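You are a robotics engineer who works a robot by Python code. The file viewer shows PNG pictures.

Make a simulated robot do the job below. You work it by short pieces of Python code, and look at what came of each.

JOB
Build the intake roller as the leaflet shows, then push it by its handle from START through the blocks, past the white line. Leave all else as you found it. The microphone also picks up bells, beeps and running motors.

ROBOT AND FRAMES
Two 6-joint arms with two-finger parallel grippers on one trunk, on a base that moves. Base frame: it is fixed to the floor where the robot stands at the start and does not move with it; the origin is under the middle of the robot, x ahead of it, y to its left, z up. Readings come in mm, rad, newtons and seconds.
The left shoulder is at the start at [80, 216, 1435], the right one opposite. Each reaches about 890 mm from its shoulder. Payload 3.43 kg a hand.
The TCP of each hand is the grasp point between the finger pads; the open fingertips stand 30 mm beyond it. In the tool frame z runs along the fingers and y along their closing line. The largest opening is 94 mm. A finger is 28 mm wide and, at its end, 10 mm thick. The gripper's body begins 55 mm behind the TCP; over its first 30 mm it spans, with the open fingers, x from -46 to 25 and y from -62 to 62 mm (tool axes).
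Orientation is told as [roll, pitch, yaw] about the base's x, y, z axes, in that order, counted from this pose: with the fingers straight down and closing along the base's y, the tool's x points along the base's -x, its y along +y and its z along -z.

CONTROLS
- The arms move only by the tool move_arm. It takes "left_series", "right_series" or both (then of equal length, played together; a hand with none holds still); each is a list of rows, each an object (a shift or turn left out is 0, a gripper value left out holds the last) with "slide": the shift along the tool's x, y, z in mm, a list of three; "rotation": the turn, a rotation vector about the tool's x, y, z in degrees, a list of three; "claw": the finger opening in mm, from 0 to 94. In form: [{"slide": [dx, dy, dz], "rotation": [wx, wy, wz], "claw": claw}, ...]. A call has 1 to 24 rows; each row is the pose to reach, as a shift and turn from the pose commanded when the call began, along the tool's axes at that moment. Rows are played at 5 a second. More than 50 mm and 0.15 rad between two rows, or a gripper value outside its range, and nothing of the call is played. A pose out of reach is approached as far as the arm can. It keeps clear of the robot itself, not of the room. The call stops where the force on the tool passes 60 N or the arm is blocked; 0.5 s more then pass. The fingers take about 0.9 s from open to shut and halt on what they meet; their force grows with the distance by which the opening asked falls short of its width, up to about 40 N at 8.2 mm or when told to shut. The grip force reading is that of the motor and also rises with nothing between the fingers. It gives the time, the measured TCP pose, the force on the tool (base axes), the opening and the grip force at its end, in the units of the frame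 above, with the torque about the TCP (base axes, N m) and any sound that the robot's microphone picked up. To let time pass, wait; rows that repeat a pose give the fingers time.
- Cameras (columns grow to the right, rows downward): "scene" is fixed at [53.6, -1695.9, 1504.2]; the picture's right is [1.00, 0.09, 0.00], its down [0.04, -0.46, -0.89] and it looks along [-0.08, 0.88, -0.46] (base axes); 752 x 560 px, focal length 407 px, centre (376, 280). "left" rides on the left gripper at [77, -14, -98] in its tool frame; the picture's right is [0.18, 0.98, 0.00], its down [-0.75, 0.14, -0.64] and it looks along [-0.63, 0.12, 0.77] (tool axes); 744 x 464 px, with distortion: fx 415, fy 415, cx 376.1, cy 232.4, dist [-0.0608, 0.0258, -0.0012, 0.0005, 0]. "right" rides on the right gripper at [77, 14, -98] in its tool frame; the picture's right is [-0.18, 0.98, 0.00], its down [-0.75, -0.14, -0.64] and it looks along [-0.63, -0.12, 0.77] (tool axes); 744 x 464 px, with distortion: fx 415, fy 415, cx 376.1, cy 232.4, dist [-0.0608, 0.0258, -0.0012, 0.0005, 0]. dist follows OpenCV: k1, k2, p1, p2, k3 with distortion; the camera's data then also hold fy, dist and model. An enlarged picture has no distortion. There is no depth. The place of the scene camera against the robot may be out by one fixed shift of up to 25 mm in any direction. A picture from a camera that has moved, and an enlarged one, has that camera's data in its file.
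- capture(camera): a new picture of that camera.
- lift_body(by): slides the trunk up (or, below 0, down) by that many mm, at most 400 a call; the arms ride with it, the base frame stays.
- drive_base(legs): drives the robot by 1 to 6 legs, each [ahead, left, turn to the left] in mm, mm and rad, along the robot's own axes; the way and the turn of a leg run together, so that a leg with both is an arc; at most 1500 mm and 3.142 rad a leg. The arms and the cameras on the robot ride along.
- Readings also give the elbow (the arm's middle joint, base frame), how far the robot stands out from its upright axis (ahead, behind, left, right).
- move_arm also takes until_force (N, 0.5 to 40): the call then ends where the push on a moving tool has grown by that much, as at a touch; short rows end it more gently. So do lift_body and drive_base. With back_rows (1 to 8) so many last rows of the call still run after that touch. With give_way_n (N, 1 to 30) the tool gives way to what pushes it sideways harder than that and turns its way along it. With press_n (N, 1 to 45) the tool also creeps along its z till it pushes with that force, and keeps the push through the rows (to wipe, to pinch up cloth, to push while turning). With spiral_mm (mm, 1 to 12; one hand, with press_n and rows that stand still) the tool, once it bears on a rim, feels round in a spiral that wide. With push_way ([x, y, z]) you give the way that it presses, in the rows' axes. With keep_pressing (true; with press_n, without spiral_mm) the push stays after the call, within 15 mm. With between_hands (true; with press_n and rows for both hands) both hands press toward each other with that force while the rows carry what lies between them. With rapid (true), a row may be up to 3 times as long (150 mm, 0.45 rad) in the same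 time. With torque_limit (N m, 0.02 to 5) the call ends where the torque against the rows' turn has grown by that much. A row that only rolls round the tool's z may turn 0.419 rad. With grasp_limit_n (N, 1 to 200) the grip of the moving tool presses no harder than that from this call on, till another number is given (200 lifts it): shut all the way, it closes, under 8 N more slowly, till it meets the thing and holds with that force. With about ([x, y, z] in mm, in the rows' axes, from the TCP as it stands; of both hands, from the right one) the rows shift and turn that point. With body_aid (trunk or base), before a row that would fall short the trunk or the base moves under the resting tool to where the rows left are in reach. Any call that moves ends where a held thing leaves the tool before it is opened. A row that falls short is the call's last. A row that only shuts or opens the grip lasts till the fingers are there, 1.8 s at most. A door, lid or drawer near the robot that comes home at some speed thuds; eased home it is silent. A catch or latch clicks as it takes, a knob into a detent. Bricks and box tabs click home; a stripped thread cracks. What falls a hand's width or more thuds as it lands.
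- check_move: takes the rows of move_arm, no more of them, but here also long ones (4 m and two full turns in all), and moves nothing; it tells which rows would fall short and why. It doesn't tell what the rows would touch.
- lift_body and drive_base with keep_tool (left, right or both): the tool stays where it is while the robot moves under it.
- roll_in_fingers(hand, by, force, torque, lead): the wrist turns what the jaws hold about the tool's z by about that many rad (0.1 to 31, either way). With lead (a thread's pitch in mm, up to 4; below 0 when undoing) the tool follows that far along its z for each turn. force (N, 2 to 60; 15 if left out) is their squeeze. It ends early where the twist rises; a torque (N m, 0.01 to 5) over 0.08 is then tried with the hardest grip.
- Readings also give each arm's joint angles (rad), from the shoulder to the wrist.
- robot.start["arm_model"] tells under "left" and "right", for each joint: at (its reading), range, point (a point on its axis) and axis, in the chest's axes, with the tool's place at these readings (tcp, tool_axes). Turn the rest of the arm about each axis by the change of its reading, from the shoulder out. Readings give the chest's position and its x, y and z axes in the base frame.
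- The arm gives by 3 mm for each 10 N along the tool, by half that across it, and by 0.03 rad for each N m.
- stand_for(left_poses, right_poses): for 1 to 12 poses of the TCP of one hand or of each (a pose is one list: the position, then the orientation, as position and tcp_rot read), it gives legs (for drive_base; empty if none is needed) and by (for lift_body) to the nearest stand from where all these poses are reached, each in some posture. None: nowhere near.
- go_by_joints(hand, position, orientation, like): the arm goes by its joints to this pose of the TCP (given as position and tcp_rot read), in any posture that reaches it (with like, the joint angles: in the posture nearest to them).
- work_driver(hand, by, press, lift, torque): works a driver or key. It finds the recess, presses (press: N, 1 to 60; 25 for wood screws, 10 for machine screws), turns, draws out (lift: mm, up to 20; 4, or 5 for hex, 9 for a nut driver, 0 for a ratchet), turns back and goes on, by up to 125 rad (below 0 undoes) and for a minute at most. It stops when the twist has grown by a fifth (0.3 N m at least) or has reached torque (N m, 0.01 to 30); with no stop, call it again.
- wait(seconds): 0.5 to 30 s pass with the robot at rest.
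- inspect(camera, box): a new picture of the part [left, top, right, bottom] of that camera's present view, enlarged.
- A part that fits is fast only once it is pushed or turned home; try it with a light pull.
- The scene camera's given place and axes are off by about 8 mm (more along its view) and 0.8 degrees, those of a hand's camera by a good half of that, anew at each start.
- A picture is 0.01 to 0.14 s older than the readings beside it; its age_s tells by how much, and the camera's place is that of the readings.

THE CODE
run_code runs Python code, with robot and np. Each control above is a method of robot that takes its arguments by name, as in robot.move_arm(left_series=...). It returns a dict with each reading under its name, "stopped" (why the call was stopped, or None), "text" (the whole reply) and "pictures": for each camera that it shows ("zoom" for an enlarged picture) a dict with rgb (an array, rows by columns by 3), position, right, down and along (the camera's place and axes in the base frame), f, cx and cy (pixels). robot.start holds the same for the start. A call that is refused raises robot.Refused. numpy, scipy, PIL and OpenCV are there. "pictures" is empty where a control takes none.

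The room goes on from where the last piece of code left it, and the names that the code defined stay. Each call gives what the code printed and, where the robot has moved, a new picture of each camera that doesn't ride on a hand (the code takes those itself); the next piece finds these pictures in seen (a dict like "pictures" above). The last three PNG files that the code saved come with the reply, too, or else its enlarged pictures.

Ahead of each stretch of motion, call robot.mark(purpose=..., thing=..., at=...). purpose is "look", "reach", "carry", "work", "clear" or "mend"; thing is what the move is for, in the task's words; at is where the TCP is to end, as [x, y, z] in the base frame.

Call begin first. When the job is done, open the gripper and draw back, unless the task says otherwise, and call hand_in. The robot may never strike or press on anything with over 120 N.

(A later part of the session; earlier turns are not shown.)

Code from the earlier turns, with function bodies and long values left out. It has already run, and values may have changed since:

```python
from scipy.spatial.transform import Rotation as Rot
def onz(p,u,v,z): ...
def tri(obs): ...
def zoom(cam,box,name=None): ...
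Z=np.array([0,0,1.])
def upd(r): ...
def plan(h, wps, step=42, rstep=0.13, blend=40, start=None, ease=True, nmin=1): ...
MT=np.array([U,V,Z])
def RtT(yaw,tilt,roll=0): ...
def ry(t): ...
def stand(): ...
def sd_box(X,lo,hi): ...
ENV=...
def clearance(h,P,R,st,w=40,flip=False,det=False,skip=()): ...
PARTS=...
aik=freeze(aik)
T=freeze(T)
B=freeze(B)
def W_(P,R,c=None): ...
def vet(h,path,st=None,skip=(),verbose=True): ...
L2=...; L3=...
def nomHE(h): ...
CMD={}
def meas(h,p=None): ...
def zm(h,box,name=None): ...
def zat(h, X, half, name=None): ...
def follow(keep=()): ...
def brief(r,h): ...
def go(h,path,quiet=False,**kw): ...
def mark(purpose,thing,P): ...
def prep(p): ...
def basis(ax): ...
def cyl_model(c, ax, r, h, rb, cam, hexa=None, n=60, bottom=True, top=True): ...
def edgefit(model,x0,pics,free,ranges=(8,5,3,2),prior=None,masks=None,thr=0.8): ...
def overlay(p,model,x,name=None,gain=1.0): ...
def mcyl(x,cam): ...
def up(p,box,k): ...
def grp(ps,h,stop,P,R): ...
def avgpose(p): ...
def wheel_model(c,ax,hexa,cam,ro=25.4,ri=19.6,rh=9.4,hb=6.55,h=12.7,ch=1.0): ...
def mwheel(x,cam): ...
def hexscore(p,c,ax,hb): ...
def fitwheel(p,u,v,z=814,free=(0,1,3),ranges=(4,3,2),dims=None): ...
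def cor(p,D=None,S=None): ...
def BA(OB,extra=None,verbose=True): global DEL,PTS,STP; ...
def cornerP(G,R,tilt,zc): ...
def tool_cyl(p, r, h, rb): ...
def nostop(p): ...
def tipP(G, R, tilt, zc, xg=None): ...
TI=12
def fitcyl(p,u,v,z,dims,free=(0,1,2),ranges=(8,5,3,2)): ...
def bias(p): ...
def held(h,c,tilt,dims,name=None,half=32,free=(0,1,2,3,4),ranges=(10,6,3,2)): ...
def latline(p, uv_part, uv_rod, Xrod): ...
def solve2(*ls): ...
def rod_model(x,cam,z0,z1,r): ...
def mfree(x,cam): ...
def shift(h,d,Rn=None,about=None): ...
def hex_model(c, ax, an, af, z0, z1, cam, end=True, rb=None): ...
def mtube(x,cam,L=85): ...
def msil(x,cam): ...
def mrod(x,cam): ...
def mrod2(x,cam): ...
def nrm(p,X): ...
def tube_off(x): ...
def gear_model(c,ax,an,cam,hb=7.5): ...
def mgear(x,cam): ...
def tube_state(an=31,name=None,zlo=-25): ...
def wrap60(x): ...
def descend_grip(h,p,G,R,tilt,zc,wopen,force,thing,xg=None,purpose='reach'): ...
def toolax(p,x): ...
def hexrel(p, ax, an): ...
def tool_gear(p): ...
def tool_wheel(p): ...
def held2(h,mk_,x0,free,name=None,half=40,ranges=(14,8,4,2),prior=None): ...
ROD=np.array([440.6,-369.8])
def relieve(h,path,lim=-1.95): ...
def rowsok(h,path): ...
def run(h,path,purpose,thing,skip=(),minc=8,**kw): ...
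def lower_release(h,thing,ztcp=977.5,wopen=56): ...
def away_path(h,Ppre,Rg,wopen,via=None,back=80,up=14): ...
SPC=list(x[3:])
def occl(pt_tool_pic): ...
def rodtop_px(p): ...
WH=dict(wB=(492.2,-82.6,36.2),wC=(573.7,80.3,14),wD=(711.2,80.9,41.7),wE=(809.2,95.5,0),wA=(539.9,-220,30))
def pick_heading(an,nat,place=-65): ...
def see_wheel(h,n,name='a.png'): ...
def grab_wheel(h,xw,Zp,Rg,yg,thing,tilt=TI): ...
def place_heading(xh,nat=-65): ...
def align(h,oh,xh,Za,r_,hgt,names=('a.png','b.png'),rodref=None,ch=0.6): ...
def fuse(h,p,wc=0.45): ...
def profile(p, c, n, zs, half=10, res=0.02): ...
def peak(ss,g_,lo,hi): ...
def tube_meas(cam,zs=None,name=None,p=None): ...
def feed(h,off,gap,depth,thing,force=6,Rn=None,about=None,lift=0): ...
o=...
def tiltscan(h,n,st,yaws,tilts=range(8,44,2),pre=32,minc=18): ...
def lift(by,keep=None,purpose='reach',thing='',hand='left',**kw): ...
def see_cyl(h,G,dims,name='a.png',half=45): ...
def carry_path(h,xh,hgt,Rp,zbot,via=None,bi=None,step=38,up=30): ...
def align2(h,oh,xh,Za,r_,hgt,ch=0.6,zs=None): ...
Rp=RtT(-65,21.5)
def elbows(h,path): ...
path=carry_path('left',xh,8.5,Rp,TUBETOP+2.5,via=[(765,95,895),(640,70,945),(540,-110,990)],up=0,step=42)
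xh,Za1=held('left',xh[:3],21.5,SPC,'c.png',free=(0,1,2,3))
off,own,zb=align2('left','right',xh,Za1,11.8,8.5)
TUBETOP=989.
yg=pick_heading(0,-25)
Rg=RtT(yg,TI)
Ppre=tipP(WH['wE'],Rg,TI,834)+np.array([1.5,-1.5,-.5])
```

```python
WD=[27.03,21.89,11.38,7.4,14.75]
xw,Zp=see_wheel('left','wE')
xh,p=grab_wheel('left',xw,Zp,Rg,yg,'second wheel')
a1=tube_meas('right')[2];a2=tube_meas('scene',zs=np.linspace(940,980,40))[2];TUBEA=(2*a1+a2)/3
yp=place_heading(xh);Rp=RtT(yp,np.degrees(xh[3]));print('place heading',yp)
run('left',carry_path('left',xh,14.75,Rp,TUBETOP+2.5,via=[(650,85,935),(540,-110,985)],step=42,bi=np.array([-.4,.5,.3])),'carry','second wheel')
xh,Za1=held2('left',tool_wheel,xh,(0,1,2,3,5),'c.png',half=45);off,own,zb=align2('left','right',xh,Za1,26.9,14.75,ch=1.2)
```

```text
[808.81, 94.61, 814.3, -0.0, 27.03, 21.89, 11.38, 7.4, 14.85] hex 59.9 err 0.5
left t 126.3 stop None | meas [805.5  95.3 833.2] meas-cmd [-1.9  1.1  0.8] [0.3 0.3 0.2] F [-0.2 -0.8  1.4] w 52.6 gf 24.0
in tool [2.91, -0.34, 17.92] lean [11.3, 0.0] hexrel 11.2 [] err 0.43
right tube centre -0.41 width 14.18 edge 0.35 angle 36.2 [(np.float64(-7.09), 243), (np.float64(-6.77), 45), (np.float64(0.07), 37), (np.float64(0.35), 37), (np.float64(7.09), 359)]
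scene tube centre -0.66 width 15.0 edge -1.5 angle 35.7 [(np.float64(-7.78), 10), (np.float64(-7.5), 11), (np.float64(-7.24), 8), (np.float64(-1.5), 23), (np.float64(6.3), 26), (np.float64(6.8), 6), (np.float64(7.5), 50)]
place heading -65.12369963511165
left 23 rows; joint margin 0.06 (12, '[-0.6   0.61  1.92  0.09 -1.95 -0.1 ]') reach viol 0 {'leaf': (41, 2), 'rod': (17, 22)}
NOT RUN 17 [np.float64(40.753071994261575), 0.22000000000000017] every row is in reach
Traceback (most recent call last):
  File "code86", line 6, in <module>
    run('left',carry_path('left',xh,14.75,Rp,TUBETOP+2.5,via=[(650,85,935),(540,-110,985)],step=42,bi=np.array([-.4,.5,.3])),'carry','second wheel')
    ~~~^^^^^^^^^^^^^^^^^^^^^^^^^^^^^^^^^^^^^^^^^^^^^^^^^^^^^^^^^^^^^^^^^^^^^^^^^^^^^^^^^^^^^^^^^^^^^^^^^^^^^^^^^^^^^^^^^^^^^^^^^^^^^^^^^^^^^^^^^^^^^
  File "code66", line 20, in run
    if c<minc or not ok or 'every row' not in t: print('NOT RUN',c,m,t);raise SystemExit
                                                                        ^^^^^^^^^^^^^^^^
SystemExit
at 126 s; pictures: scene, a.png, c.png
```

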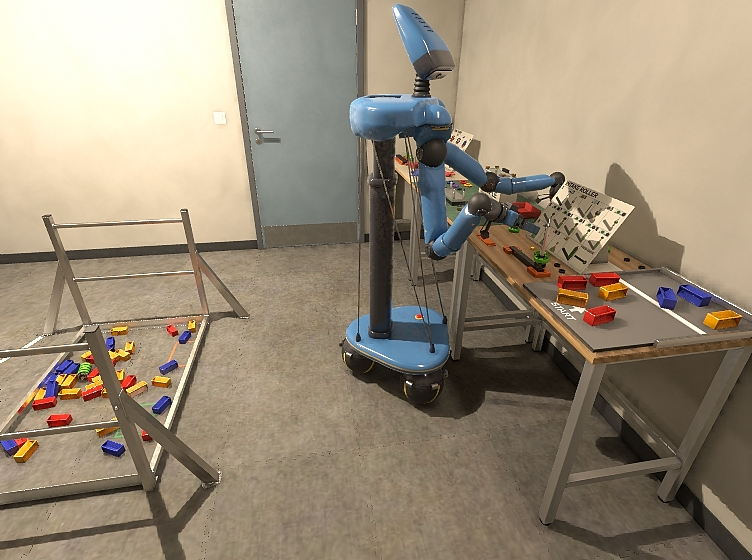

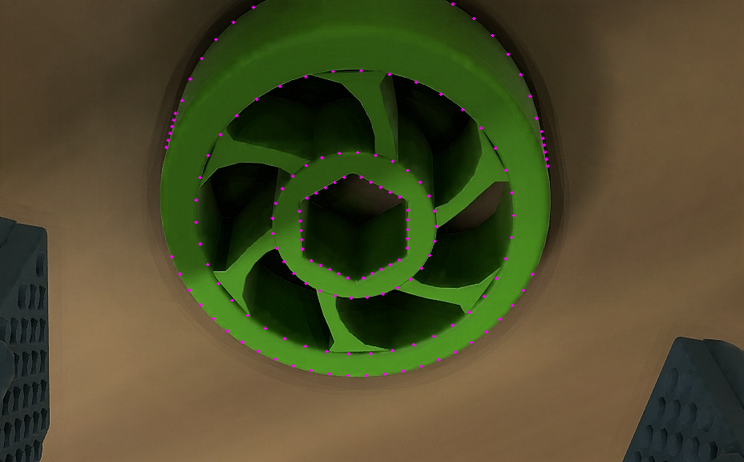

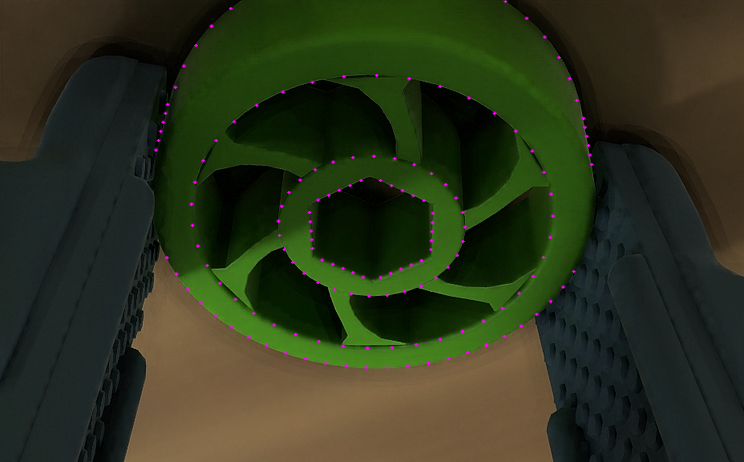

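```python
def relieve(h,path,lim=-1.965):
    st=stand();need=[]
    for P,R,c in path:
        dl=0
        while dl<0.7 and aik(h,T(P),MT@R@ry(-dl),st)[0][5]<lim: dl+=0.01
        need.append(dl)
    need=np.array(need);n=len(need)
    if need.max()==0: return path
    env=np.array([max(need[j]-0.07*abs(i-j) for j in range(n)) for i in range(n)]).clip(0)
    env=np.convolve(np.r_[0,env,0],[.25,.5,.25],'valid');env=np.minimum(env,0.07*np.arange(n)[::-1]);env=np.minimum(env,0.07*np.arange(1,n+1));env=np.maximum(env,need)
    if need[-1]>0: print('end needs lean',need[-1])
    return [(P,R@ry(-e),c) for (P,R,c),e in zip(path,env)]
path=carry_path('left',xh,14.75,Rp,TUBETOP+2.5,via=[(650,85,935),(550,-130,980)],step=42,bi=np.array([-.4,.5,.3]))
print([round(np.degrees(np.arccos(-R[2,2]))) for P,R,c in path],[round(aik('left',T(P),MT@R,stand())[0][5],2) for P,R,c in path],rowsok('left',path))
```

```text
[12, 13, 16, 20, 24, 28, 29, 29, 29, 29, 29, 29, 30, 30, 29, 27, 22, 15, 11, 11, 11, 11, 11] [np.float64(-1.61), np.float64(-1.75), np.float64(-1.85), np.float64(-1.92), np.float64(-1.96), np.float64(-1.96), np.float64(-1.96), np.float64(-1.96), np.float64(-1.96), np.float64(-1.96), np.float64(-1.96), np.float64(-1.96), np.float64(-1.96), np.float64(-1.96), np.float64(-1.96), np.float64(-1.96), np.float64(-1.96), np.float64(-1.91), np.float64(-1.87), np.float64(-1.86), np.float64(-1.84), np.float64(-1.82), np.float64(-1.81)] (True, [np.float64(40.80276563878169), 0.11000000000000001])
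at 126 s; pictures: none, as the robot has not moved
```

```python
run('left',path,'carry','second wheel')
xh,Za1=held2('left',tool_wheel,xh,(0,1,2,3,5),'c.png',half=45);off,own,zb=align2('left','right',xh,Za1,26.9,14.75,ch=1.2)
```

```text
left 23 rows; joint margin 0.04 (16, '[-0.83  1.02  1.32  0.01 -1.96 -0.02]') reach viol 0 {'leaf': (39, 2), 'rod': (17, 22)}
left t 131.3 stop None | meas [ 439.4 -368.6 1024.7] meas-cmd [-0.9 -0.   0. ] [0.2 0.  0.3] F [0.3 0.4 0. ] w 52.6 gf 23.5
in tool [2.79, -0.32, 17.92] lean [11.2, 0.0] hexrel 11.3 [] err 0.36
right tube centre -0.1 width 13.84 edge 0.24 angle 37.0 [(np.float64(-7.52), 5), (np.float64(-7.28), 33), (np.float64(-6.92), 43), (np.float64(-0.06), 43), (np.float64(0.24), 45), (np.float64(6.92), 197), (np.float64(7.22), 4)]
own-camera offset [-1.88, 0.99] tip r 3.03 two-camera offset [-1.07, -0.18] part bottom z 991.2 (pose 991.6 )
at 131 s; pictures: scene, c.png, a.png, b.png
```

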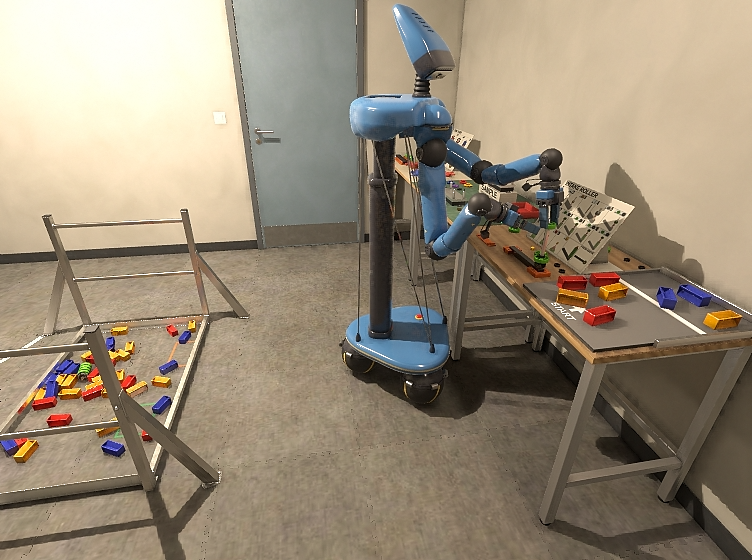

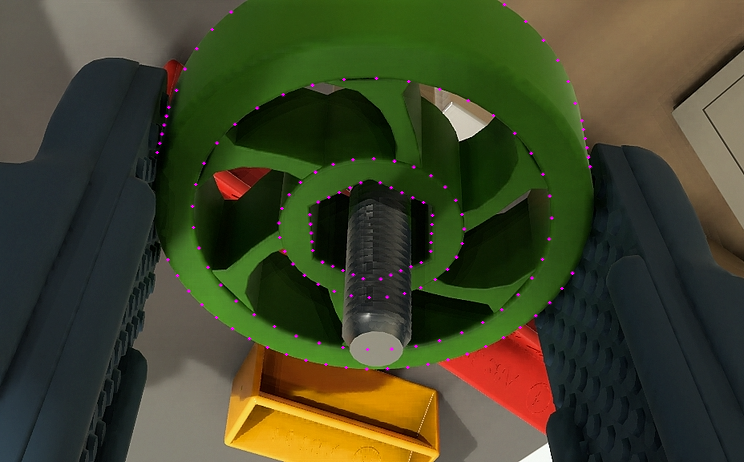

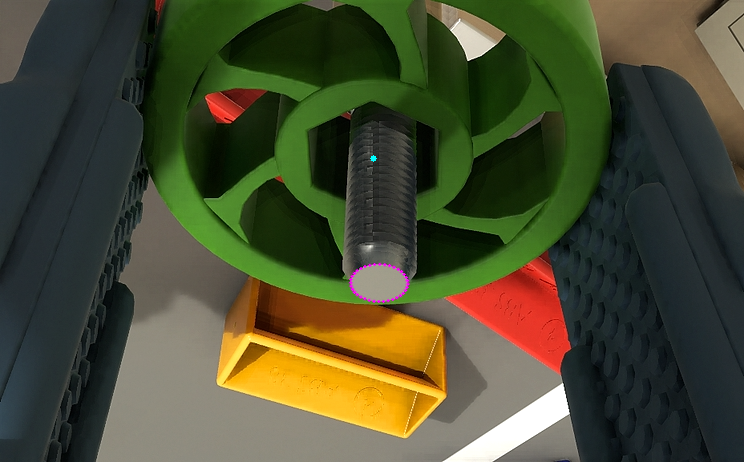

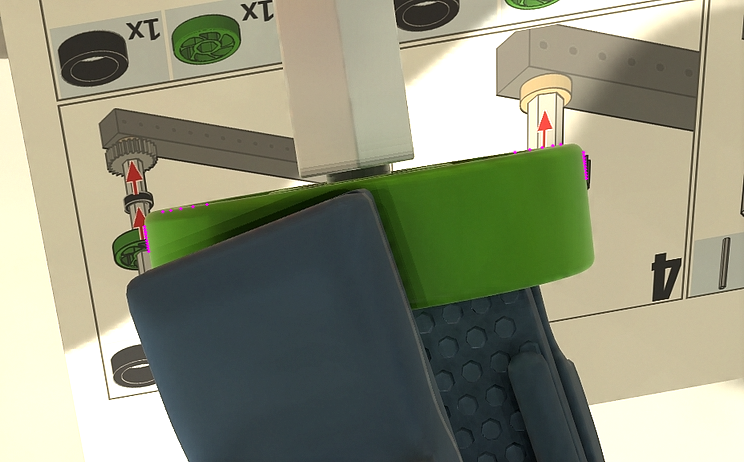

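```python
feed('left',off,zb-TUBETOP,15,'second wheel')
lower_release('left','second wheel',ztcp=971.5,wopen=68)
ENV['stack']=lambda X:np.hypot(np.maximum(np.linalg.norm(X[:,:2]-ROD,axis=1)-27,0),np.maximum(X[:,2]-STACK,0))
STACK=893.
TS=16;Rg=RtT(-55,TS);Ppre=tipP(PARTS['spf1'],Rg,TS,828)+np.array([0,0,-.5])
run('left',away_path('left',Ppre,Rg,42,via=[(505,-275,935)],back=65,up=6),'reach','third spacer')
x,Zp=see_cyl('left',PARTS['spf1'],SPC);zoom('scene',[510,225,580,285],'b.png');None
```

```text
left t 133.2 stop None | meas [ 442.2 -368.7 1009.3] meas-cmd [ 1.1 -0.3 -0.2] [ 0.1 -0.   0.4] F [-0.5 -0.4  0.1] w 52.6 gf 23.5
left t 134.3 stop None | meas [ 441.1 -368.7  970.8] meas-cmd [ 0.  -0.3 -0.7] [0.1 0.  0.3] F [0.4 0.7 0.3] w 52.6 gf 23.8
left t 135.0 stop None | meas [ 441.2 -368.9  970.3] meas-cmd [ 0.  -0.5 -1.2] [0.1 0.  0.3] F [ 0.7 -0.3 -0.5] w 67.7 gf 0.1
left 8 rows; joint margin 0.07 (2, '[-0.84  0.87  1.28 -0.01 -1.94  0.02]') reach viol 0 {'leaf': (39, 7), 'rod': (9, 0), 'stack': (40, 7)}
left t 137.4 stop None | meas [ 551.  -318.6  859.3] meas-cmd [ 0.3  2.3 -0.8] [0.2 0.1 0.1] F [-0.2 -0.3 -0.2] w 46.8 gf 0.0
[553.82, -320.36, 809.38, 11.88, 8.3, 8.71] err 0.35 bias [-0.4 -1.3  0.8]
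at 137 s; pictures: scene, a.png, b.png
```

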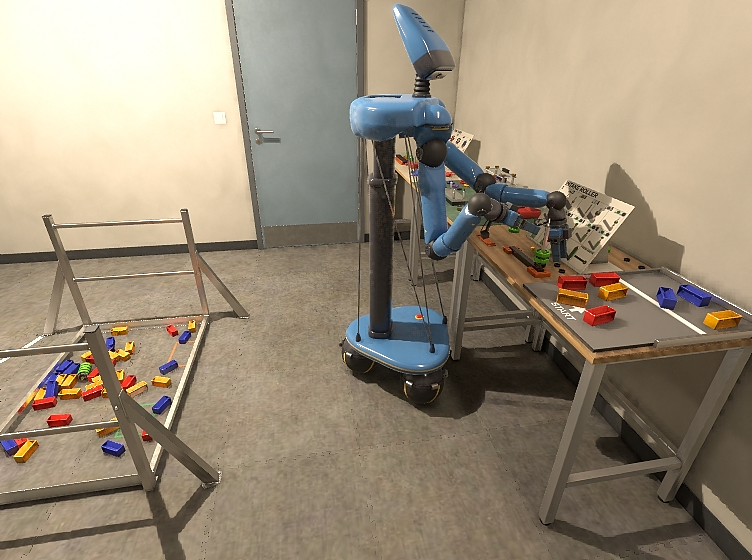

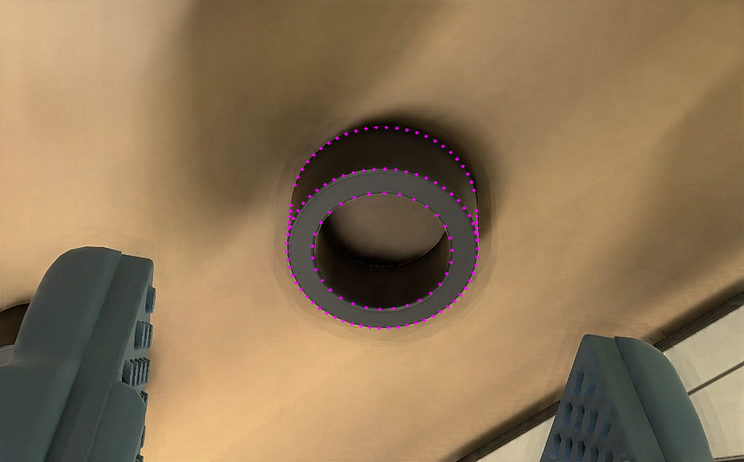

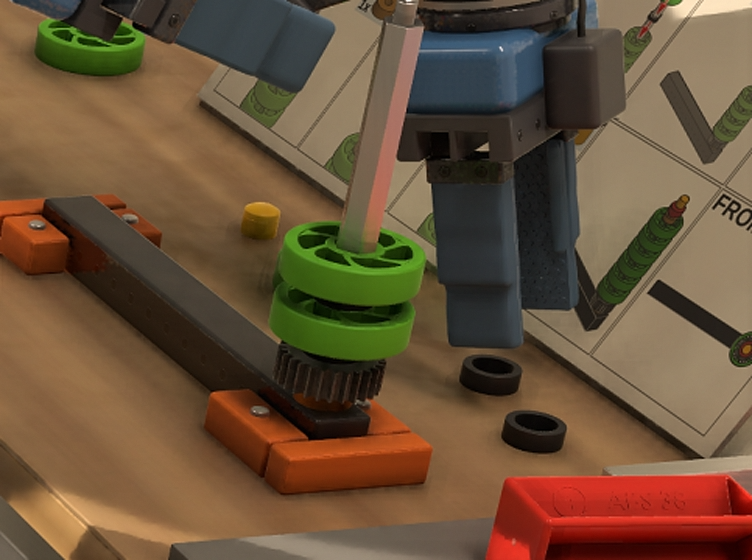

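```python
def grab_cyl(h,x,Zp,Rg,tilt,dims,hgt,thing,force=16,xg=None,wopen=36,name='c.png'):
    Pg=descend_grip(h,Zp,x[:2],Rg,tilt,x[2]-hgt+0.1,wopen,force,thing,xg=xg)
    c0=Rg.T@(x[:3]-(Pg-bias(Zp)));c0[1]=-.3
    return held(h,c0,tilt,dims,name,free=(0,1,2,3))
xh,p=grab_cyl('left',x,Zp,Rg,TS,SPC,8.6,'third spacer',xg=7)
Rp=RtT(-62,np.degrees(xh[3]));BIR=np.array([0,.4,.4])
run('left',carry_path('left',xh,8.5,Rp,TUBETOP+2.5,via=[(530,-305,1000)],step=40),'carry','third spacer')
xh,Za1=held('left',xh[:3],np.degrees(xh[3]),SPC,'c.png',free=(0,1,2,3));off,own,zb=align2('left','right',xh,Za1,11.8,8.5)
```

```text
left t 139.5 stop None | meas [ 554.5 -320.7  834.3] meas-cmd [ 1.2  0.6 -0. ] [-0.1 -0.2  0.1] F [-0.5 -0.5 -0.1] w 23.4 gf 14.6
in tool [8.68, -0.68, 20.44] lean [14.7, 0.0] [11.88, 8.3, 8.71] err 0.63
left 14 rows; joint margin 0.1 (6, '[-0.78  1.14  1.03  0.   -1.91 -0.  ]') reach viol 0 {'rod': (15, 13), 'stack': (40, 0)}
left t 142.6 stop None | meas [ 443.2 -371.6 1023.5] meas-cmd [0.5 0.3 1.1] [-0.  -0.   0.4] F [-1.3  0.3  0.1] w 23.4 gf 15.0
in tool [8.12, -0.41, 23.06] lean [16.7, 0.0] [11.88, 8.3, 8.71] err 0.72
right tube centre -0.23 width 13.9 edge 0.25 angle 36.9 [(np.float64(-7.23), 29), (np.float64(-6.95), 34), (np.float64(-0.07), 47), (np.float64(0.25), 63), (np.float64(6.71), 12), (np.float64(6.95), 273)]
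own-camera offset [0.21, -0.7] tip r 3.03 two-camera offset [0.71, -1.37] part bottom z 989.3 (pose 989.8 )
at 143 s; pictures: scene, c.png, a.png, b.png
```

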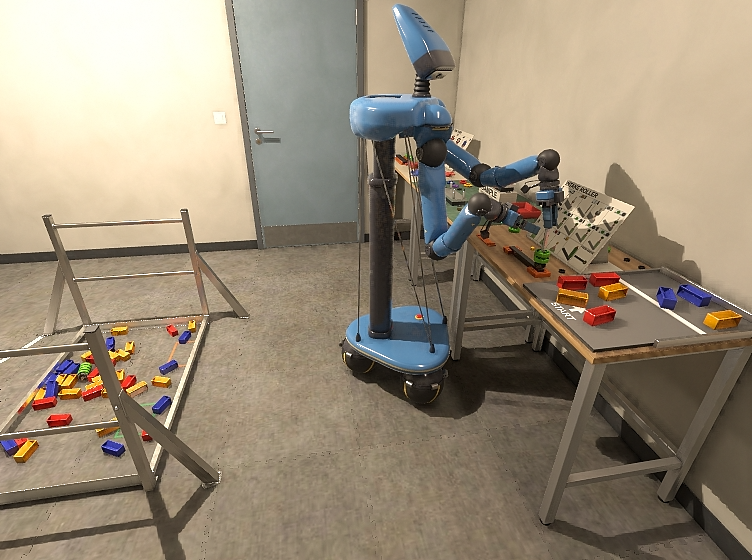

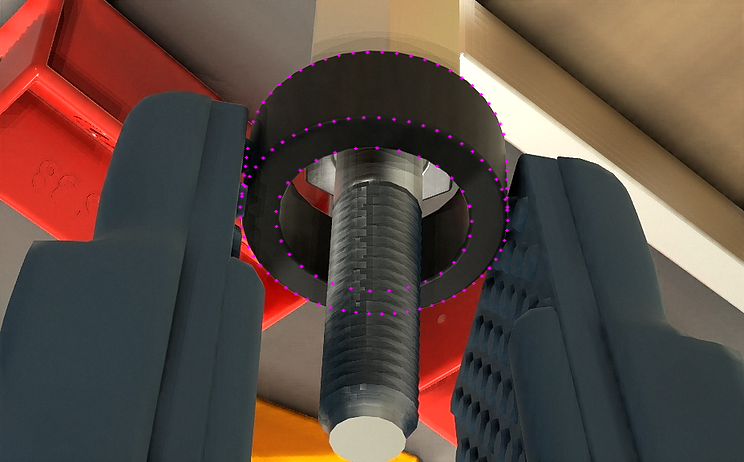

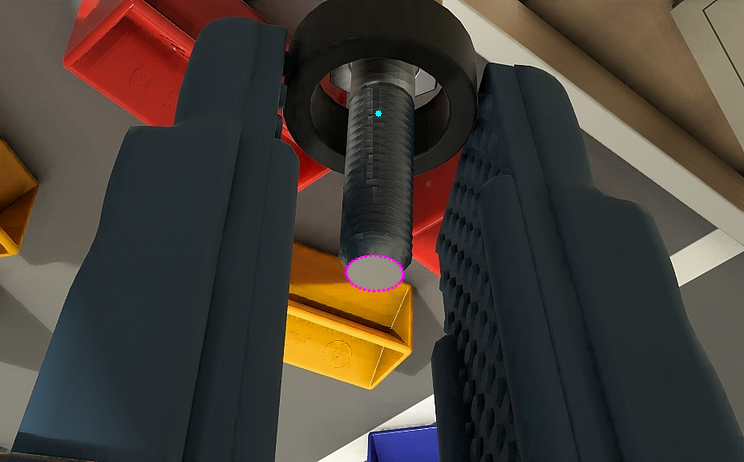

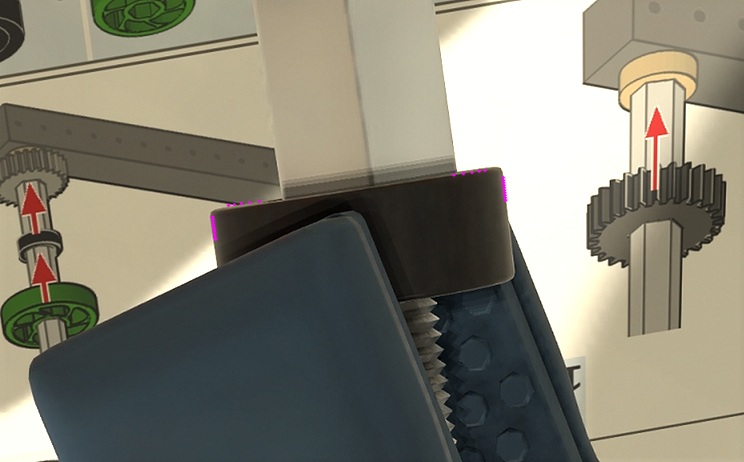

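```python
feed('left',off,0.3,9,'third spacer',lift=0.7)
lower_release('left','third spacer',ztcp=971.5,wopen=40);STACK=902.
for y in(-60,0):
    for t in(12,16,20):
        R=RtT(y,t);print(y,t,[(round(o[1],2),{k:round(v) for k,v in o[3].items() if v<34}) for o in[clearance('left',tipP(PARTS['wD'],R,t,z),R,stand(),76,det=True) for z in(800,834)]])
yg=pick_heading(41.7,-45);TW=16;Rg=RtT(yg,TW);Ppre=tipP(WH['wD'],Rg,TW,832)+np.array([1.2,-1.5,-.5])
run('left',away_path('left',Ppre,Rg,76,via=[(530,-90,965),(630,75,925)]),'reach','third wheel')
xw,Zp=see_wheel('left','wD');zoom('scene',[510,225,580,285],'b.png');None
```

```text
left t 144.5 stop None | meas [ 442.3 -370.8 1012.8] meas-cmd [ 0.2 -0.1  0.3] [-0.   0.   0.4] F [ 0.1  0.8 -0.1] w 23.4 gf 14.2
left t 145.9 stop None | meas [ 442.5 -371.1  971.6] meas-cmd [ 0.4 -0.4  0.1] [0.  0.  0.4] F [-0.3  0.2  0.3] w 23.4 gf 14.9
left t 146.9 stop None | meas [ 443.3 -370.6  971.6] meas-cmd [1.2 0.2 0.1] [0.  0.  0.4] F [-0.3 -0.4  0.8] w 40.3 gf 0.0
-60 12 [(np.float64(0.2), {}), (np.float64(0.11), {'leaf': 33})]
-60 16 [(np.float64(0.23), {}), (np.float64(0.14), {})]
-60 20 [(np.float64(0.27), {'table': 33}), (np.float64(0.18), {})]
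0 12 [(np.float64(0.22), {'leaf': 16}), (np.float64(0.13), {'leaf': 16})]
0 16 [(np.float64(0.26), {'leaf': 16}), (np.float64(0.17), {'leaf': 16})]
0 20 [(np.float64(0.31), {'leaf': 16, 'table': 33}), (np.float64(0.22), {'leaf': 16})]
left 17 rows; joint margin 0.04 (9, '[-0.32  0.39  2.08  0.24 -1.96 -0.3 ]') reach viol 0 {'leaf': (33, 15), 'rod': (12, 0)}
left t 150.8 stop None | meas [709.6  81.  864.1] meas-cmd [-2.   0.4  0. ] [0.1 0.  0.2] F [-0.2  0.1 -0.4] w 76.3 gf 0.0
[711.26, 81.81, 815.28, 0.72, 27.03, 21.89, 11.38, 7.4, 14.87] hex 41.0 err 0.42
at 151 s; pictures: scene, a.png, b.png
```

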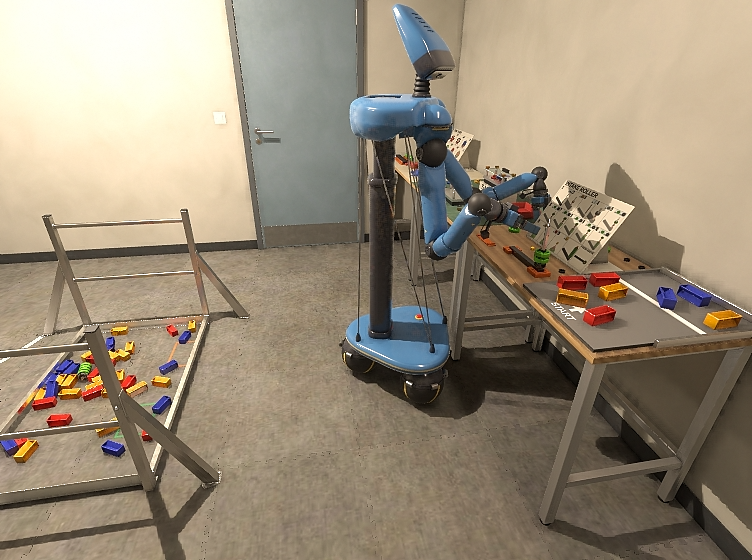

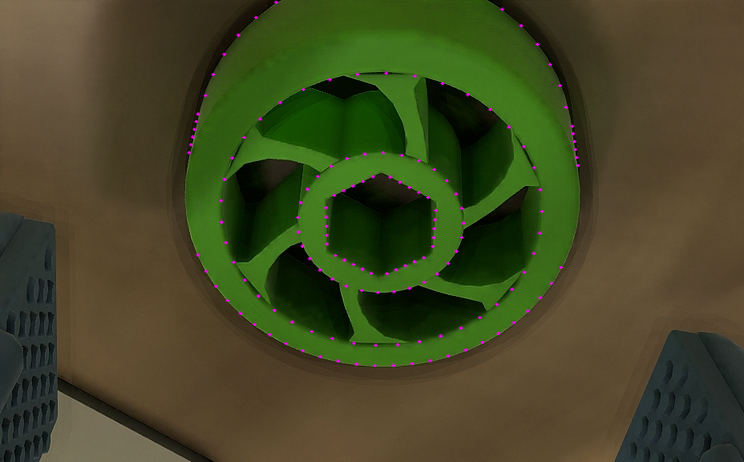

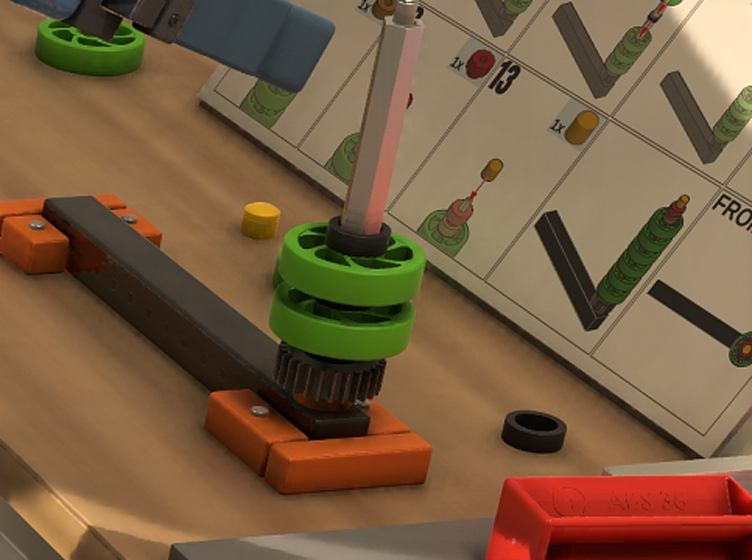

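```python
xh,p=grab_wheel('left',xw,Zp,Rg,yg,'third wheel',tilt=TW)
a1=tube_meas('right')[2];a2=tube_meas('scene',zs=np.linspace(945,980,40))[2];TUBEA=(2*a1+a2)/3
yp=place_heading(xh);Rp=RtT(yp,np.degrees(xh[3])+.5);print('place heading',yp)
run('left',carry_path('left',xh,14.75,Rp,TUBETOP+3,via=[(615,75,920),(545,-130,980)],step=42,bi=np.array([0,.5,.3])),'carry','third wheel')
xh,Za1=held2('left',tool_wheel,xh,(0,1,2,3,5),'c.png',half=45);off,own,zb=align2('left','right',xh,Za1,26.9,14.75,ch=1.2)
```

```text
left t 153.1 stop None | meas [708.8  85.9 835. ] meas-cmd [-1.6  1.3  1.3] [0.1 0.1 0.2] F [-0.6  0.2  0.5] w 52.7 gf 22.8
in tool [1.37, -0.34, 19.68] lean [15.4, 0.0] hexrel 10.8 [] err 0.42
right tube centre -0.43 width 14.14 edge 0.07 angle 38.1 [(np.float64(-7.07), 235), (np.float64(-6.77), 50), (np.float64(0.07), 37), (np.float64(0.35), 29), (np.float64(1.05), 4), (np.float64(7.07), 327)]
scene tube centre -0.6 width 15.04 edge -1.42 angle 35.2 [(np.float64(-7.52), 9), (np.float64(-1.42), 26), (np.float64(6.3), 26), (np.float64(6.82), 6), (np.float64(7.52), 50)]
place heading -63.63097076119099
left 21 rows; joint margin 0.04 (13, '[-0.78  0.88  1.57  0.02 -1.96 -0.03]') reach viol 0 {'leaf': (41, 0), 'rod': (16, 20)}
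left t 157.6 stop None | meas [ 439.4 -366.7 1026.4] meas-cmd [ 0.3 -1.2  0. ] [0.3 0.1 0.2] F [-0.4  0.2 -0.1] w 52.7 gf 23.0
in tool [1.25, -0.3, 19.83] lean [15.3, 0.0] hexrel 9.9 [] err 0.39
right tube centre -0.17 width 13.86 edge -0.09 angle 39.2 [(np.float64(-7.27), 33), (np.float64(-6.93), 47), (np.float64(-0.09), 45), (np.float64(0.19), 43), (np.float64(0.91), 5), (np.float64(6.93), 275)]
own-camera offset [-0.25, -0.99] tip r 3.01 two-camera offset [0.08, -1.47] part bottom z 992.0 (pose 991.9 )
at 158 s; pictures: scene, c.png, a.png, b.png
```

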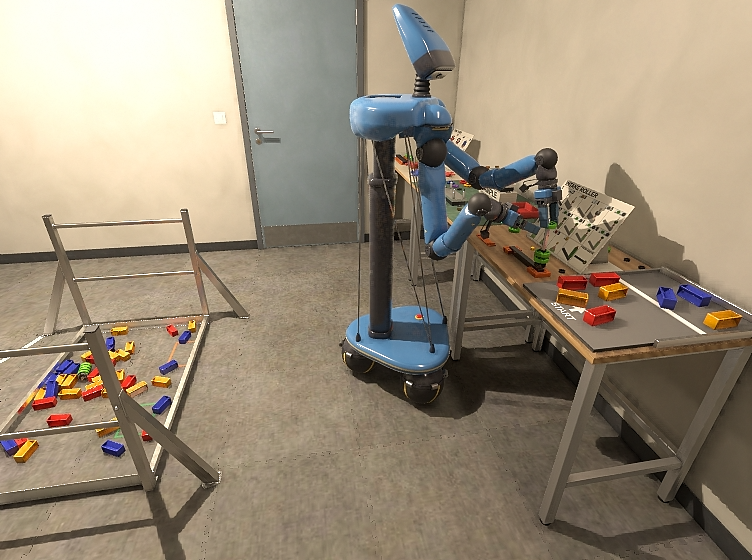

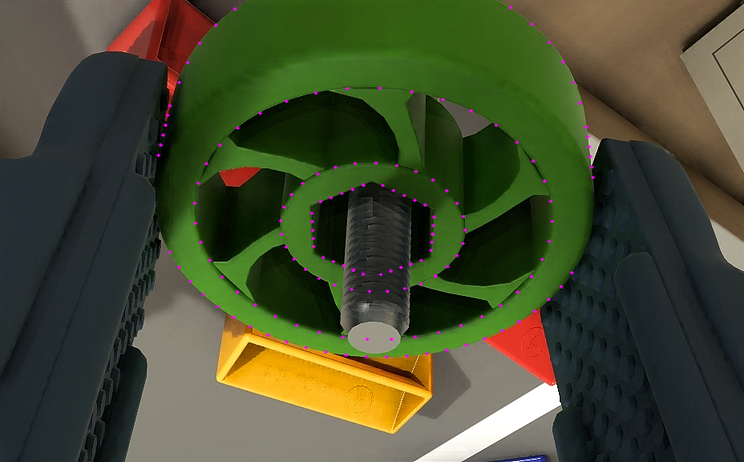

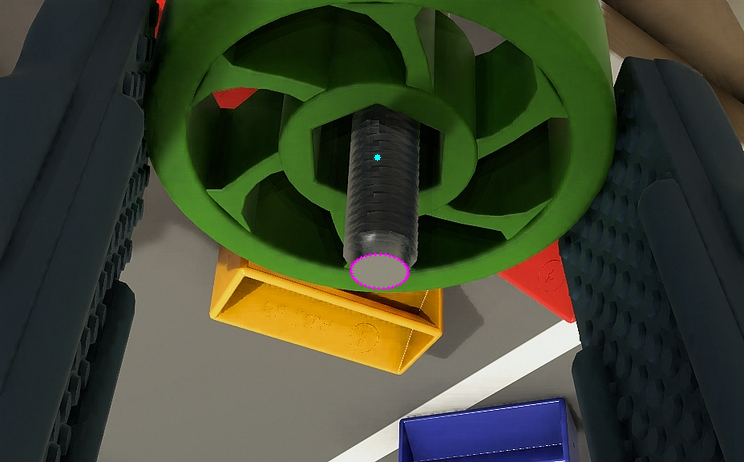

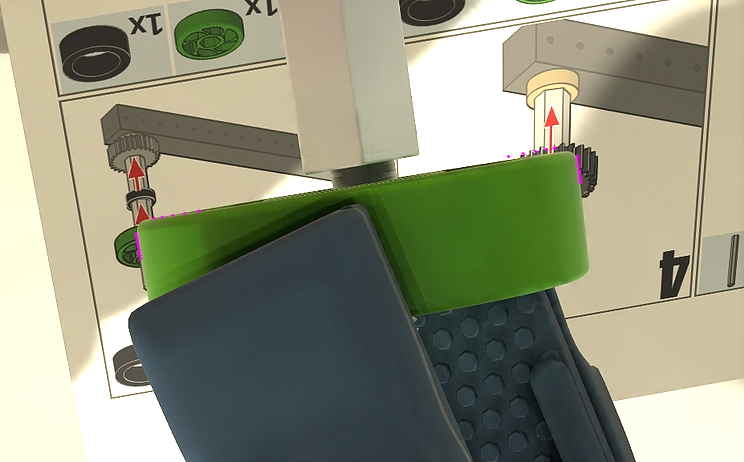

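```python
feed('left',[0.05,-1.4],zb-TUBETOP,15,'third wheel')
lower_release('left','third wheel',ztcp=971.5,wopen=68);STACK=917.
TS=26;Rg=RtT(-76,TS);Ppre=tipP(PARTS['spf2'],Rg,TS,826,xg=9)+np.array([-2,8,-.5])
o=clearance('left',tipP(PARTS['spf2'],Rg,TS,800,xg=9),Rg,stand(),40,det=True);print(o)
run('left',away_path('left',Ppre,Rg,42,via=[(510,-295,945)],back=65,up=6),'reach','fourth spacer')
x,Zp=see_cyl('left',PARTS['spf2'],SPC);zoom('scene',[510,225,580,285],'b.png');None
```

```text
left t 159.4 stop stopped in row 7 (left hand): the force on the tool changed by as much as was asked; the commanded pose now lies on the row's line, as far along as the tool got | meas [ 440.  -364.6 1022.5] meas-cmd [0. 0. 0.] [ 0.2 -0.3  0.2] F [0.  0.  0.1] w 52.7 gf 23.0
  > stopped in row 7 (left hand): the force on the tool changed by as much as was asked; the commanded pose now lies on the row's line, as far along as the tool got
Traceback (most recent call last):
  File "code93", line 1, in <module>
    feed('left',[0.05,-1.4],zb-TUBETOP,15,'third wheel')
    ~~~~^^^^^^^^^^^^^^^^^^^^^^^^^^^^^^^^^^^^^^^^^^^^^^^^
  File "code77", line 8, in feed
    if r['stopped'] or np.linalg.norm(r[h+'_wrist_force'])>4: raise SystemExit
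                                                              ^^^^^^^^^^^^^^^^
SystemExit
at 159 s; pictures: scene
```

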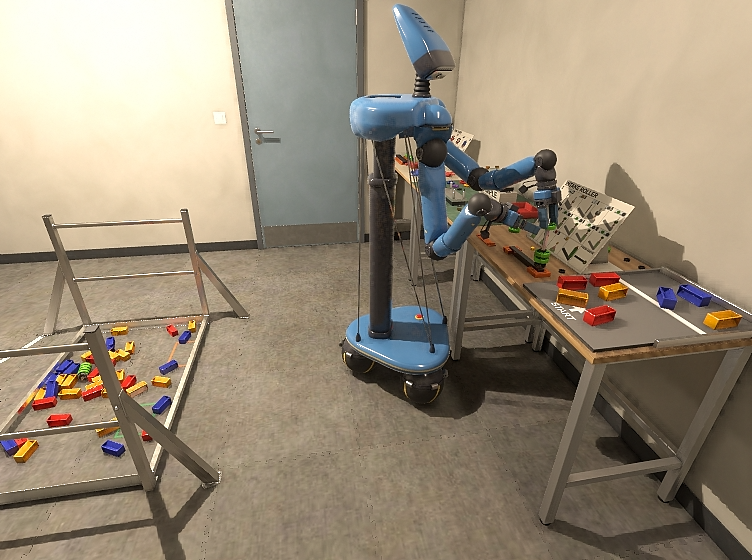

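```python
xh,Za1=held2('left',tool_wheel,xh,(0,1,2,3,5),'c.png',half=45);off,own,zb=align2('left','right',xh,Za1,26.9,14.75,ch=1.2)
ts_=tube_meas('scene',zs=np.linspace(945,975,40))
p=zat('scene',B(*ROD,992),42);n2=nrm(p,ROD);ss,g_,col=profile(p,B(*ROD,0),B(*n2,0),np.linspace(992,1000,12),half=31);print(peak(ss,g_,-30,-25),peak(ss,g_,25,30),n2)
print('wheel abs',(yp+90+np.degrees(xh[5]))%60)
```

```text
in tool [1.3, -0.33, 19.74] lean [15.4, 0.0] hexrel 10.0 [] err 0.42
right tube centre 0.16 width 13.84 edge 0.28 angle 36.7 [(np.float64(-7.26), 25), (np.float64(-6.92), 48), (np.float64(-0.06), 44), (np.float64(0.28), 62), (np.float64(3.04), 4), (np.float64(6.92), 298)]
own-camera offset [-0.66, 1.1] tip r 3.07 two-camera offset [0.04, 0.07] part bottom z 988.8 (pose 988.3 )
scene tube centre -0.65 width 15.06 edge -1.43 angle 35.3 [(np.float64(-7.53), 11), (np.float64(-1.43), 26), (np.float64(6.35), 16), (np.float64(6.85), 6), (np.float64(7.53), 44)]
(np.float64(-26.920000000000087), np.float32(44.10038)) (np.float64(29.659999999998703), np.float32(57.653286)) [-0.8  0.6]
wheel abs 36.38416612546722
at 159 s; pictures: c.png, a.png, b.png
```

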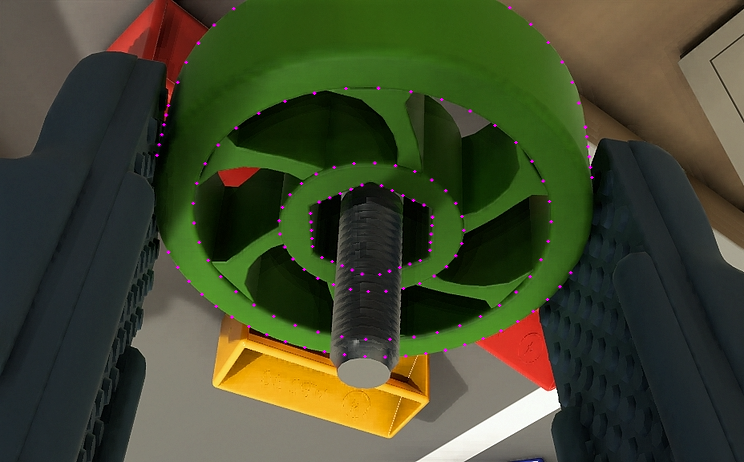

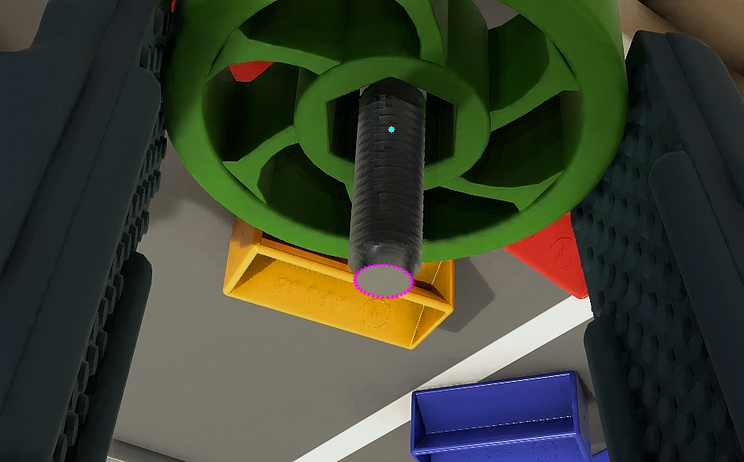

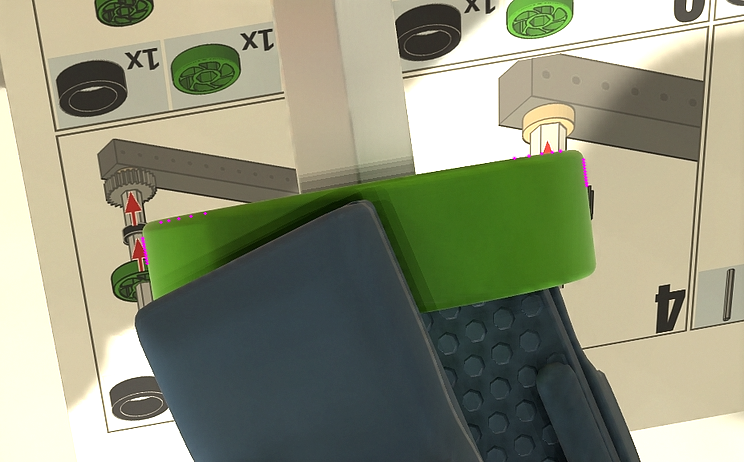

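```python
def spiral_in(h,thing,press=5,mm=1.5):
    P,R=CMD[h];z0=meas(h)[0][2];way=(R.T@-Z).round(4).tolist()
    mark('work',thing,P-Z*5)
    r=upd(robot.move_arm(**{h+'_series':[dict(slide=[0,0,0],rotation=[0,0,0],claw=0)]},press_n=press,spiral_mm=mm,push_way=way))
    Pm,Rm=meas(h);CMD[h]=(Pm,R if Rot.from_matrix(Rm@R.T).magnitude()<0.012 else Rm);brief(r,h);print('sank',round(z0-Pm[2],1));return r
P0_,Rn=shift('left',[0.15,-0.1,0])
mark('carry','third wheel',B(*(P0_-[0,0,15])))
r=go('left',[W_(P0_+np.array([0,0,-z]),Rn,0) for z in(0,.6,1.4,2.4,3.6,5,7.5,11,15)],until_force=5)
```

```text
left t 161.6 stop None | meas [ 440.8 -364.9 1007.9] meas-cmd [ 0.6 -0.2  0.4] [ 0.1 -0.3  0.2] F [ 0.4 -0.2 -1.1] w 52.7 gf 22.8
at 162 s; pictures: scene
```

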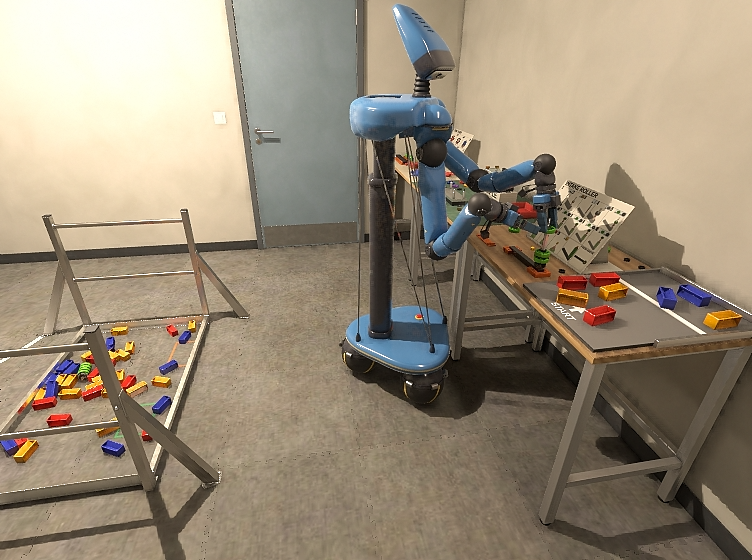

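```python
lower_release('left','third wheel',ztcp=971.5,wopen=68);STACK=917.
TS=26;Rg=RtT(-76,TS);Ppre=tipP(PARTS['spf2'],Rg,TS,826,xg=9)+np.array([-2,8,-.5])
o=clearance('left',tipP(PARTS['spf2'],Rg,TS,800,xg=9),Rg,stand(),40,det=True);print(o)
run('left',away_path('left',Ppre,Rg,42,via=[(510,-295,945)],back=65,up=6),'reach','fourth spacer')
x,Zp=see_cyl('left',PARTS['spf2'],SPC);zoom('scene',[510,225,580,285],'b.png');None
```

```text
left t 162.8 stop None | meas [ 440.3 -364.7  971.9] meas-cmd [ 0.2 -0.1  0.4] [ 0.2 -0.3  0.3] F [ 0.2 -0.5  0. ] w 52.7 gf 22.6
left t 163.4 stop None | meas [ 439.4 -365.1  972. ] meas-cmd [-0.8 -0.4  0.5] [ 0.1 -0.3  0.3] F [-0.2 -0.6 -0.7] w 67.8 gf 0.0
(array([-0.7,  1.1,  0. ,  0.3,  0.2, -1. , -0.4]), np.float64(0.23057149973790017), np.float64(1.807525698020072), {'wall': np.float64(342.7484602768859), 'leaf': np.float64(38.09279849533644), 'prop': np.float64(46.50133450264386), 'rail': np.float64(46.01621365796696), 'rod': np.float64(37.03693378297099), 'nb': np.float64(313.47006306259306), 'blocks': np.float64(81.96036430752127), 'table': np.float64(31.826280276434204), 'stack': np.float64(14.039781601514314), 'fwall': np.float64(365.1658488294995)})
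left 8 rows; joint margin 0.1 (1, '[-0.89  0.86  1.33 -0.02 -1.91  0.06]') reach viol 0 {'rod': (15, 0), 'stack': (15, 7)}
left t 166.0 stop None | meas [ 536.6 -360.5  858.7] meas-cmd [-0.9  1.   0.2] [-0.   0.1  0.4] F [-0.1 -0.6 -0.4] w 41.7 gf 0.1
[539.64, -373.7, 808.68, 11.88, 8.3, 8.71] err 0.29 bias [ 0.4 -0.3  0.1]
at 166 s; pictures: scene, a.png, b.png
```

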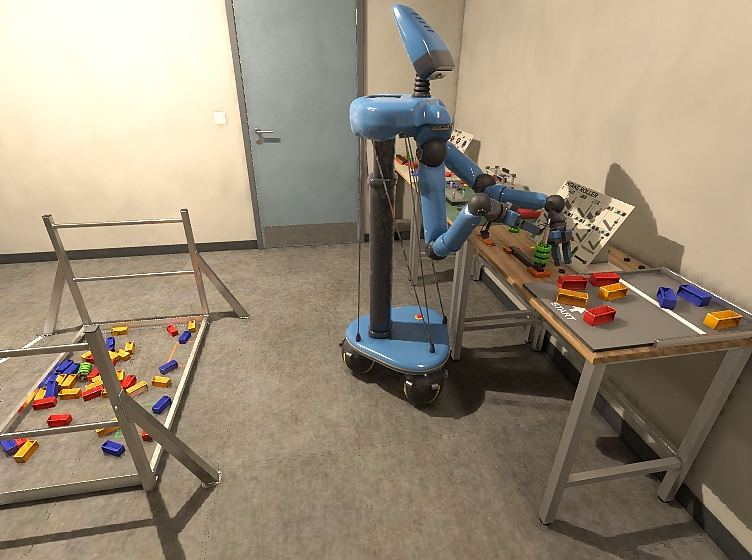

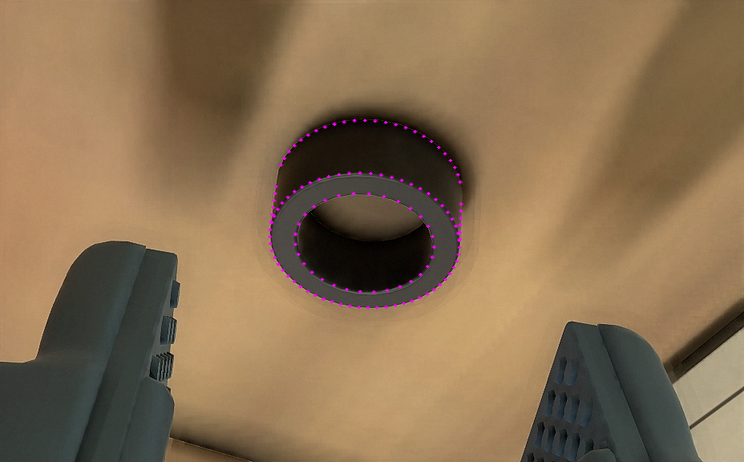

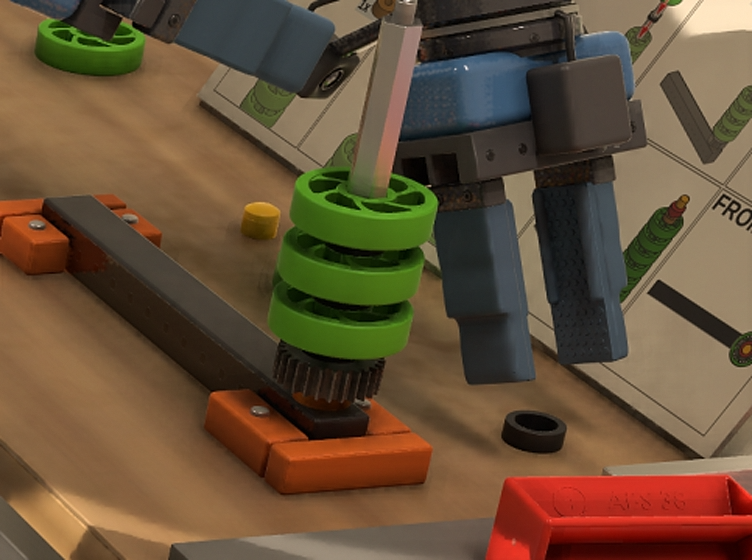

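```python
TS=29;Rg=RtT(-76,TS);o=clearance('left',tipP(x[:2],Rg,TS,800,xg=9.5),Rg,stand(),40,det=True);print(o[0],o[2],o[3]['stack'])
def held(h,c,tilt,dims,name=None,half=32,free=(0,1,2,3),ranges=(10,6,3,2),sd=0.6):
    P,R=CMD[h];p=zat(h,P+R@np.array(c),half);m=tool_cyl(p,0,0,0);vw=np.array(c)-nomHE(h)[0];vw/=np.linalg.norm(vw)
    x,e=edgefit(m,np.r_[c,np.radians(tilt),0,dims],[p],free,ranges=ranges,prior=lambda z:np.full(12,(z[:3]-c)@vw/sd*.4),masks=[occl(p)])
    print('in tool',np.round(x[:3],2).tolist(),'lean',np.round(np.degrees(x[3:5]),1).tolist(),'err',round(e,2))
    if name: overlay(p,m,x,name,1.6)
    return x,p
assert o[2]==0 and o[3]['stack']>10
xh,p=grab_cyl('left',x,Zp,Rg,TS,SPC,8.6,'fourth spacer',xg=9.5,force=15)
Pu,_=shift('left',[-1,6,22]);mark('carry','fourth spacer',B(*Pu));go('left',plan('left',[W_(Pu,Rg,0)],step=14))
xh,p=held('left',xh[:3],np.degrees(xh[3]),SPC,'b.png')
```

```text
[-0.7  1.   0.   0.5  0.2 -1.  -0.4] 0 13.283047154396968
left t 169.0 stop None | meas [ 538. -369.  834.] meas-cmd [-0.9  0.8  0.8] [0.2 0.1 0.3] F [-0.2 -0.   1.4] w 22.8 gf 12.4
in tool [8.71, -0.38, 23.0] lean [29.1, 0.0] err 0.48
left t 170.3 stop None | meas [ 537.  -363.8  854.3] meas-cmd [-1.   0.1 -0.9] [0.2 0.2 0.4] F [ 0.4  0.8 -1. ] w 22.8 gf 11.8
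in tool [8.85, -0.43, 22.7] lean [29.3, 0.0] err 0.45
at 170 s; pictures: scene, c.png, b.png
```

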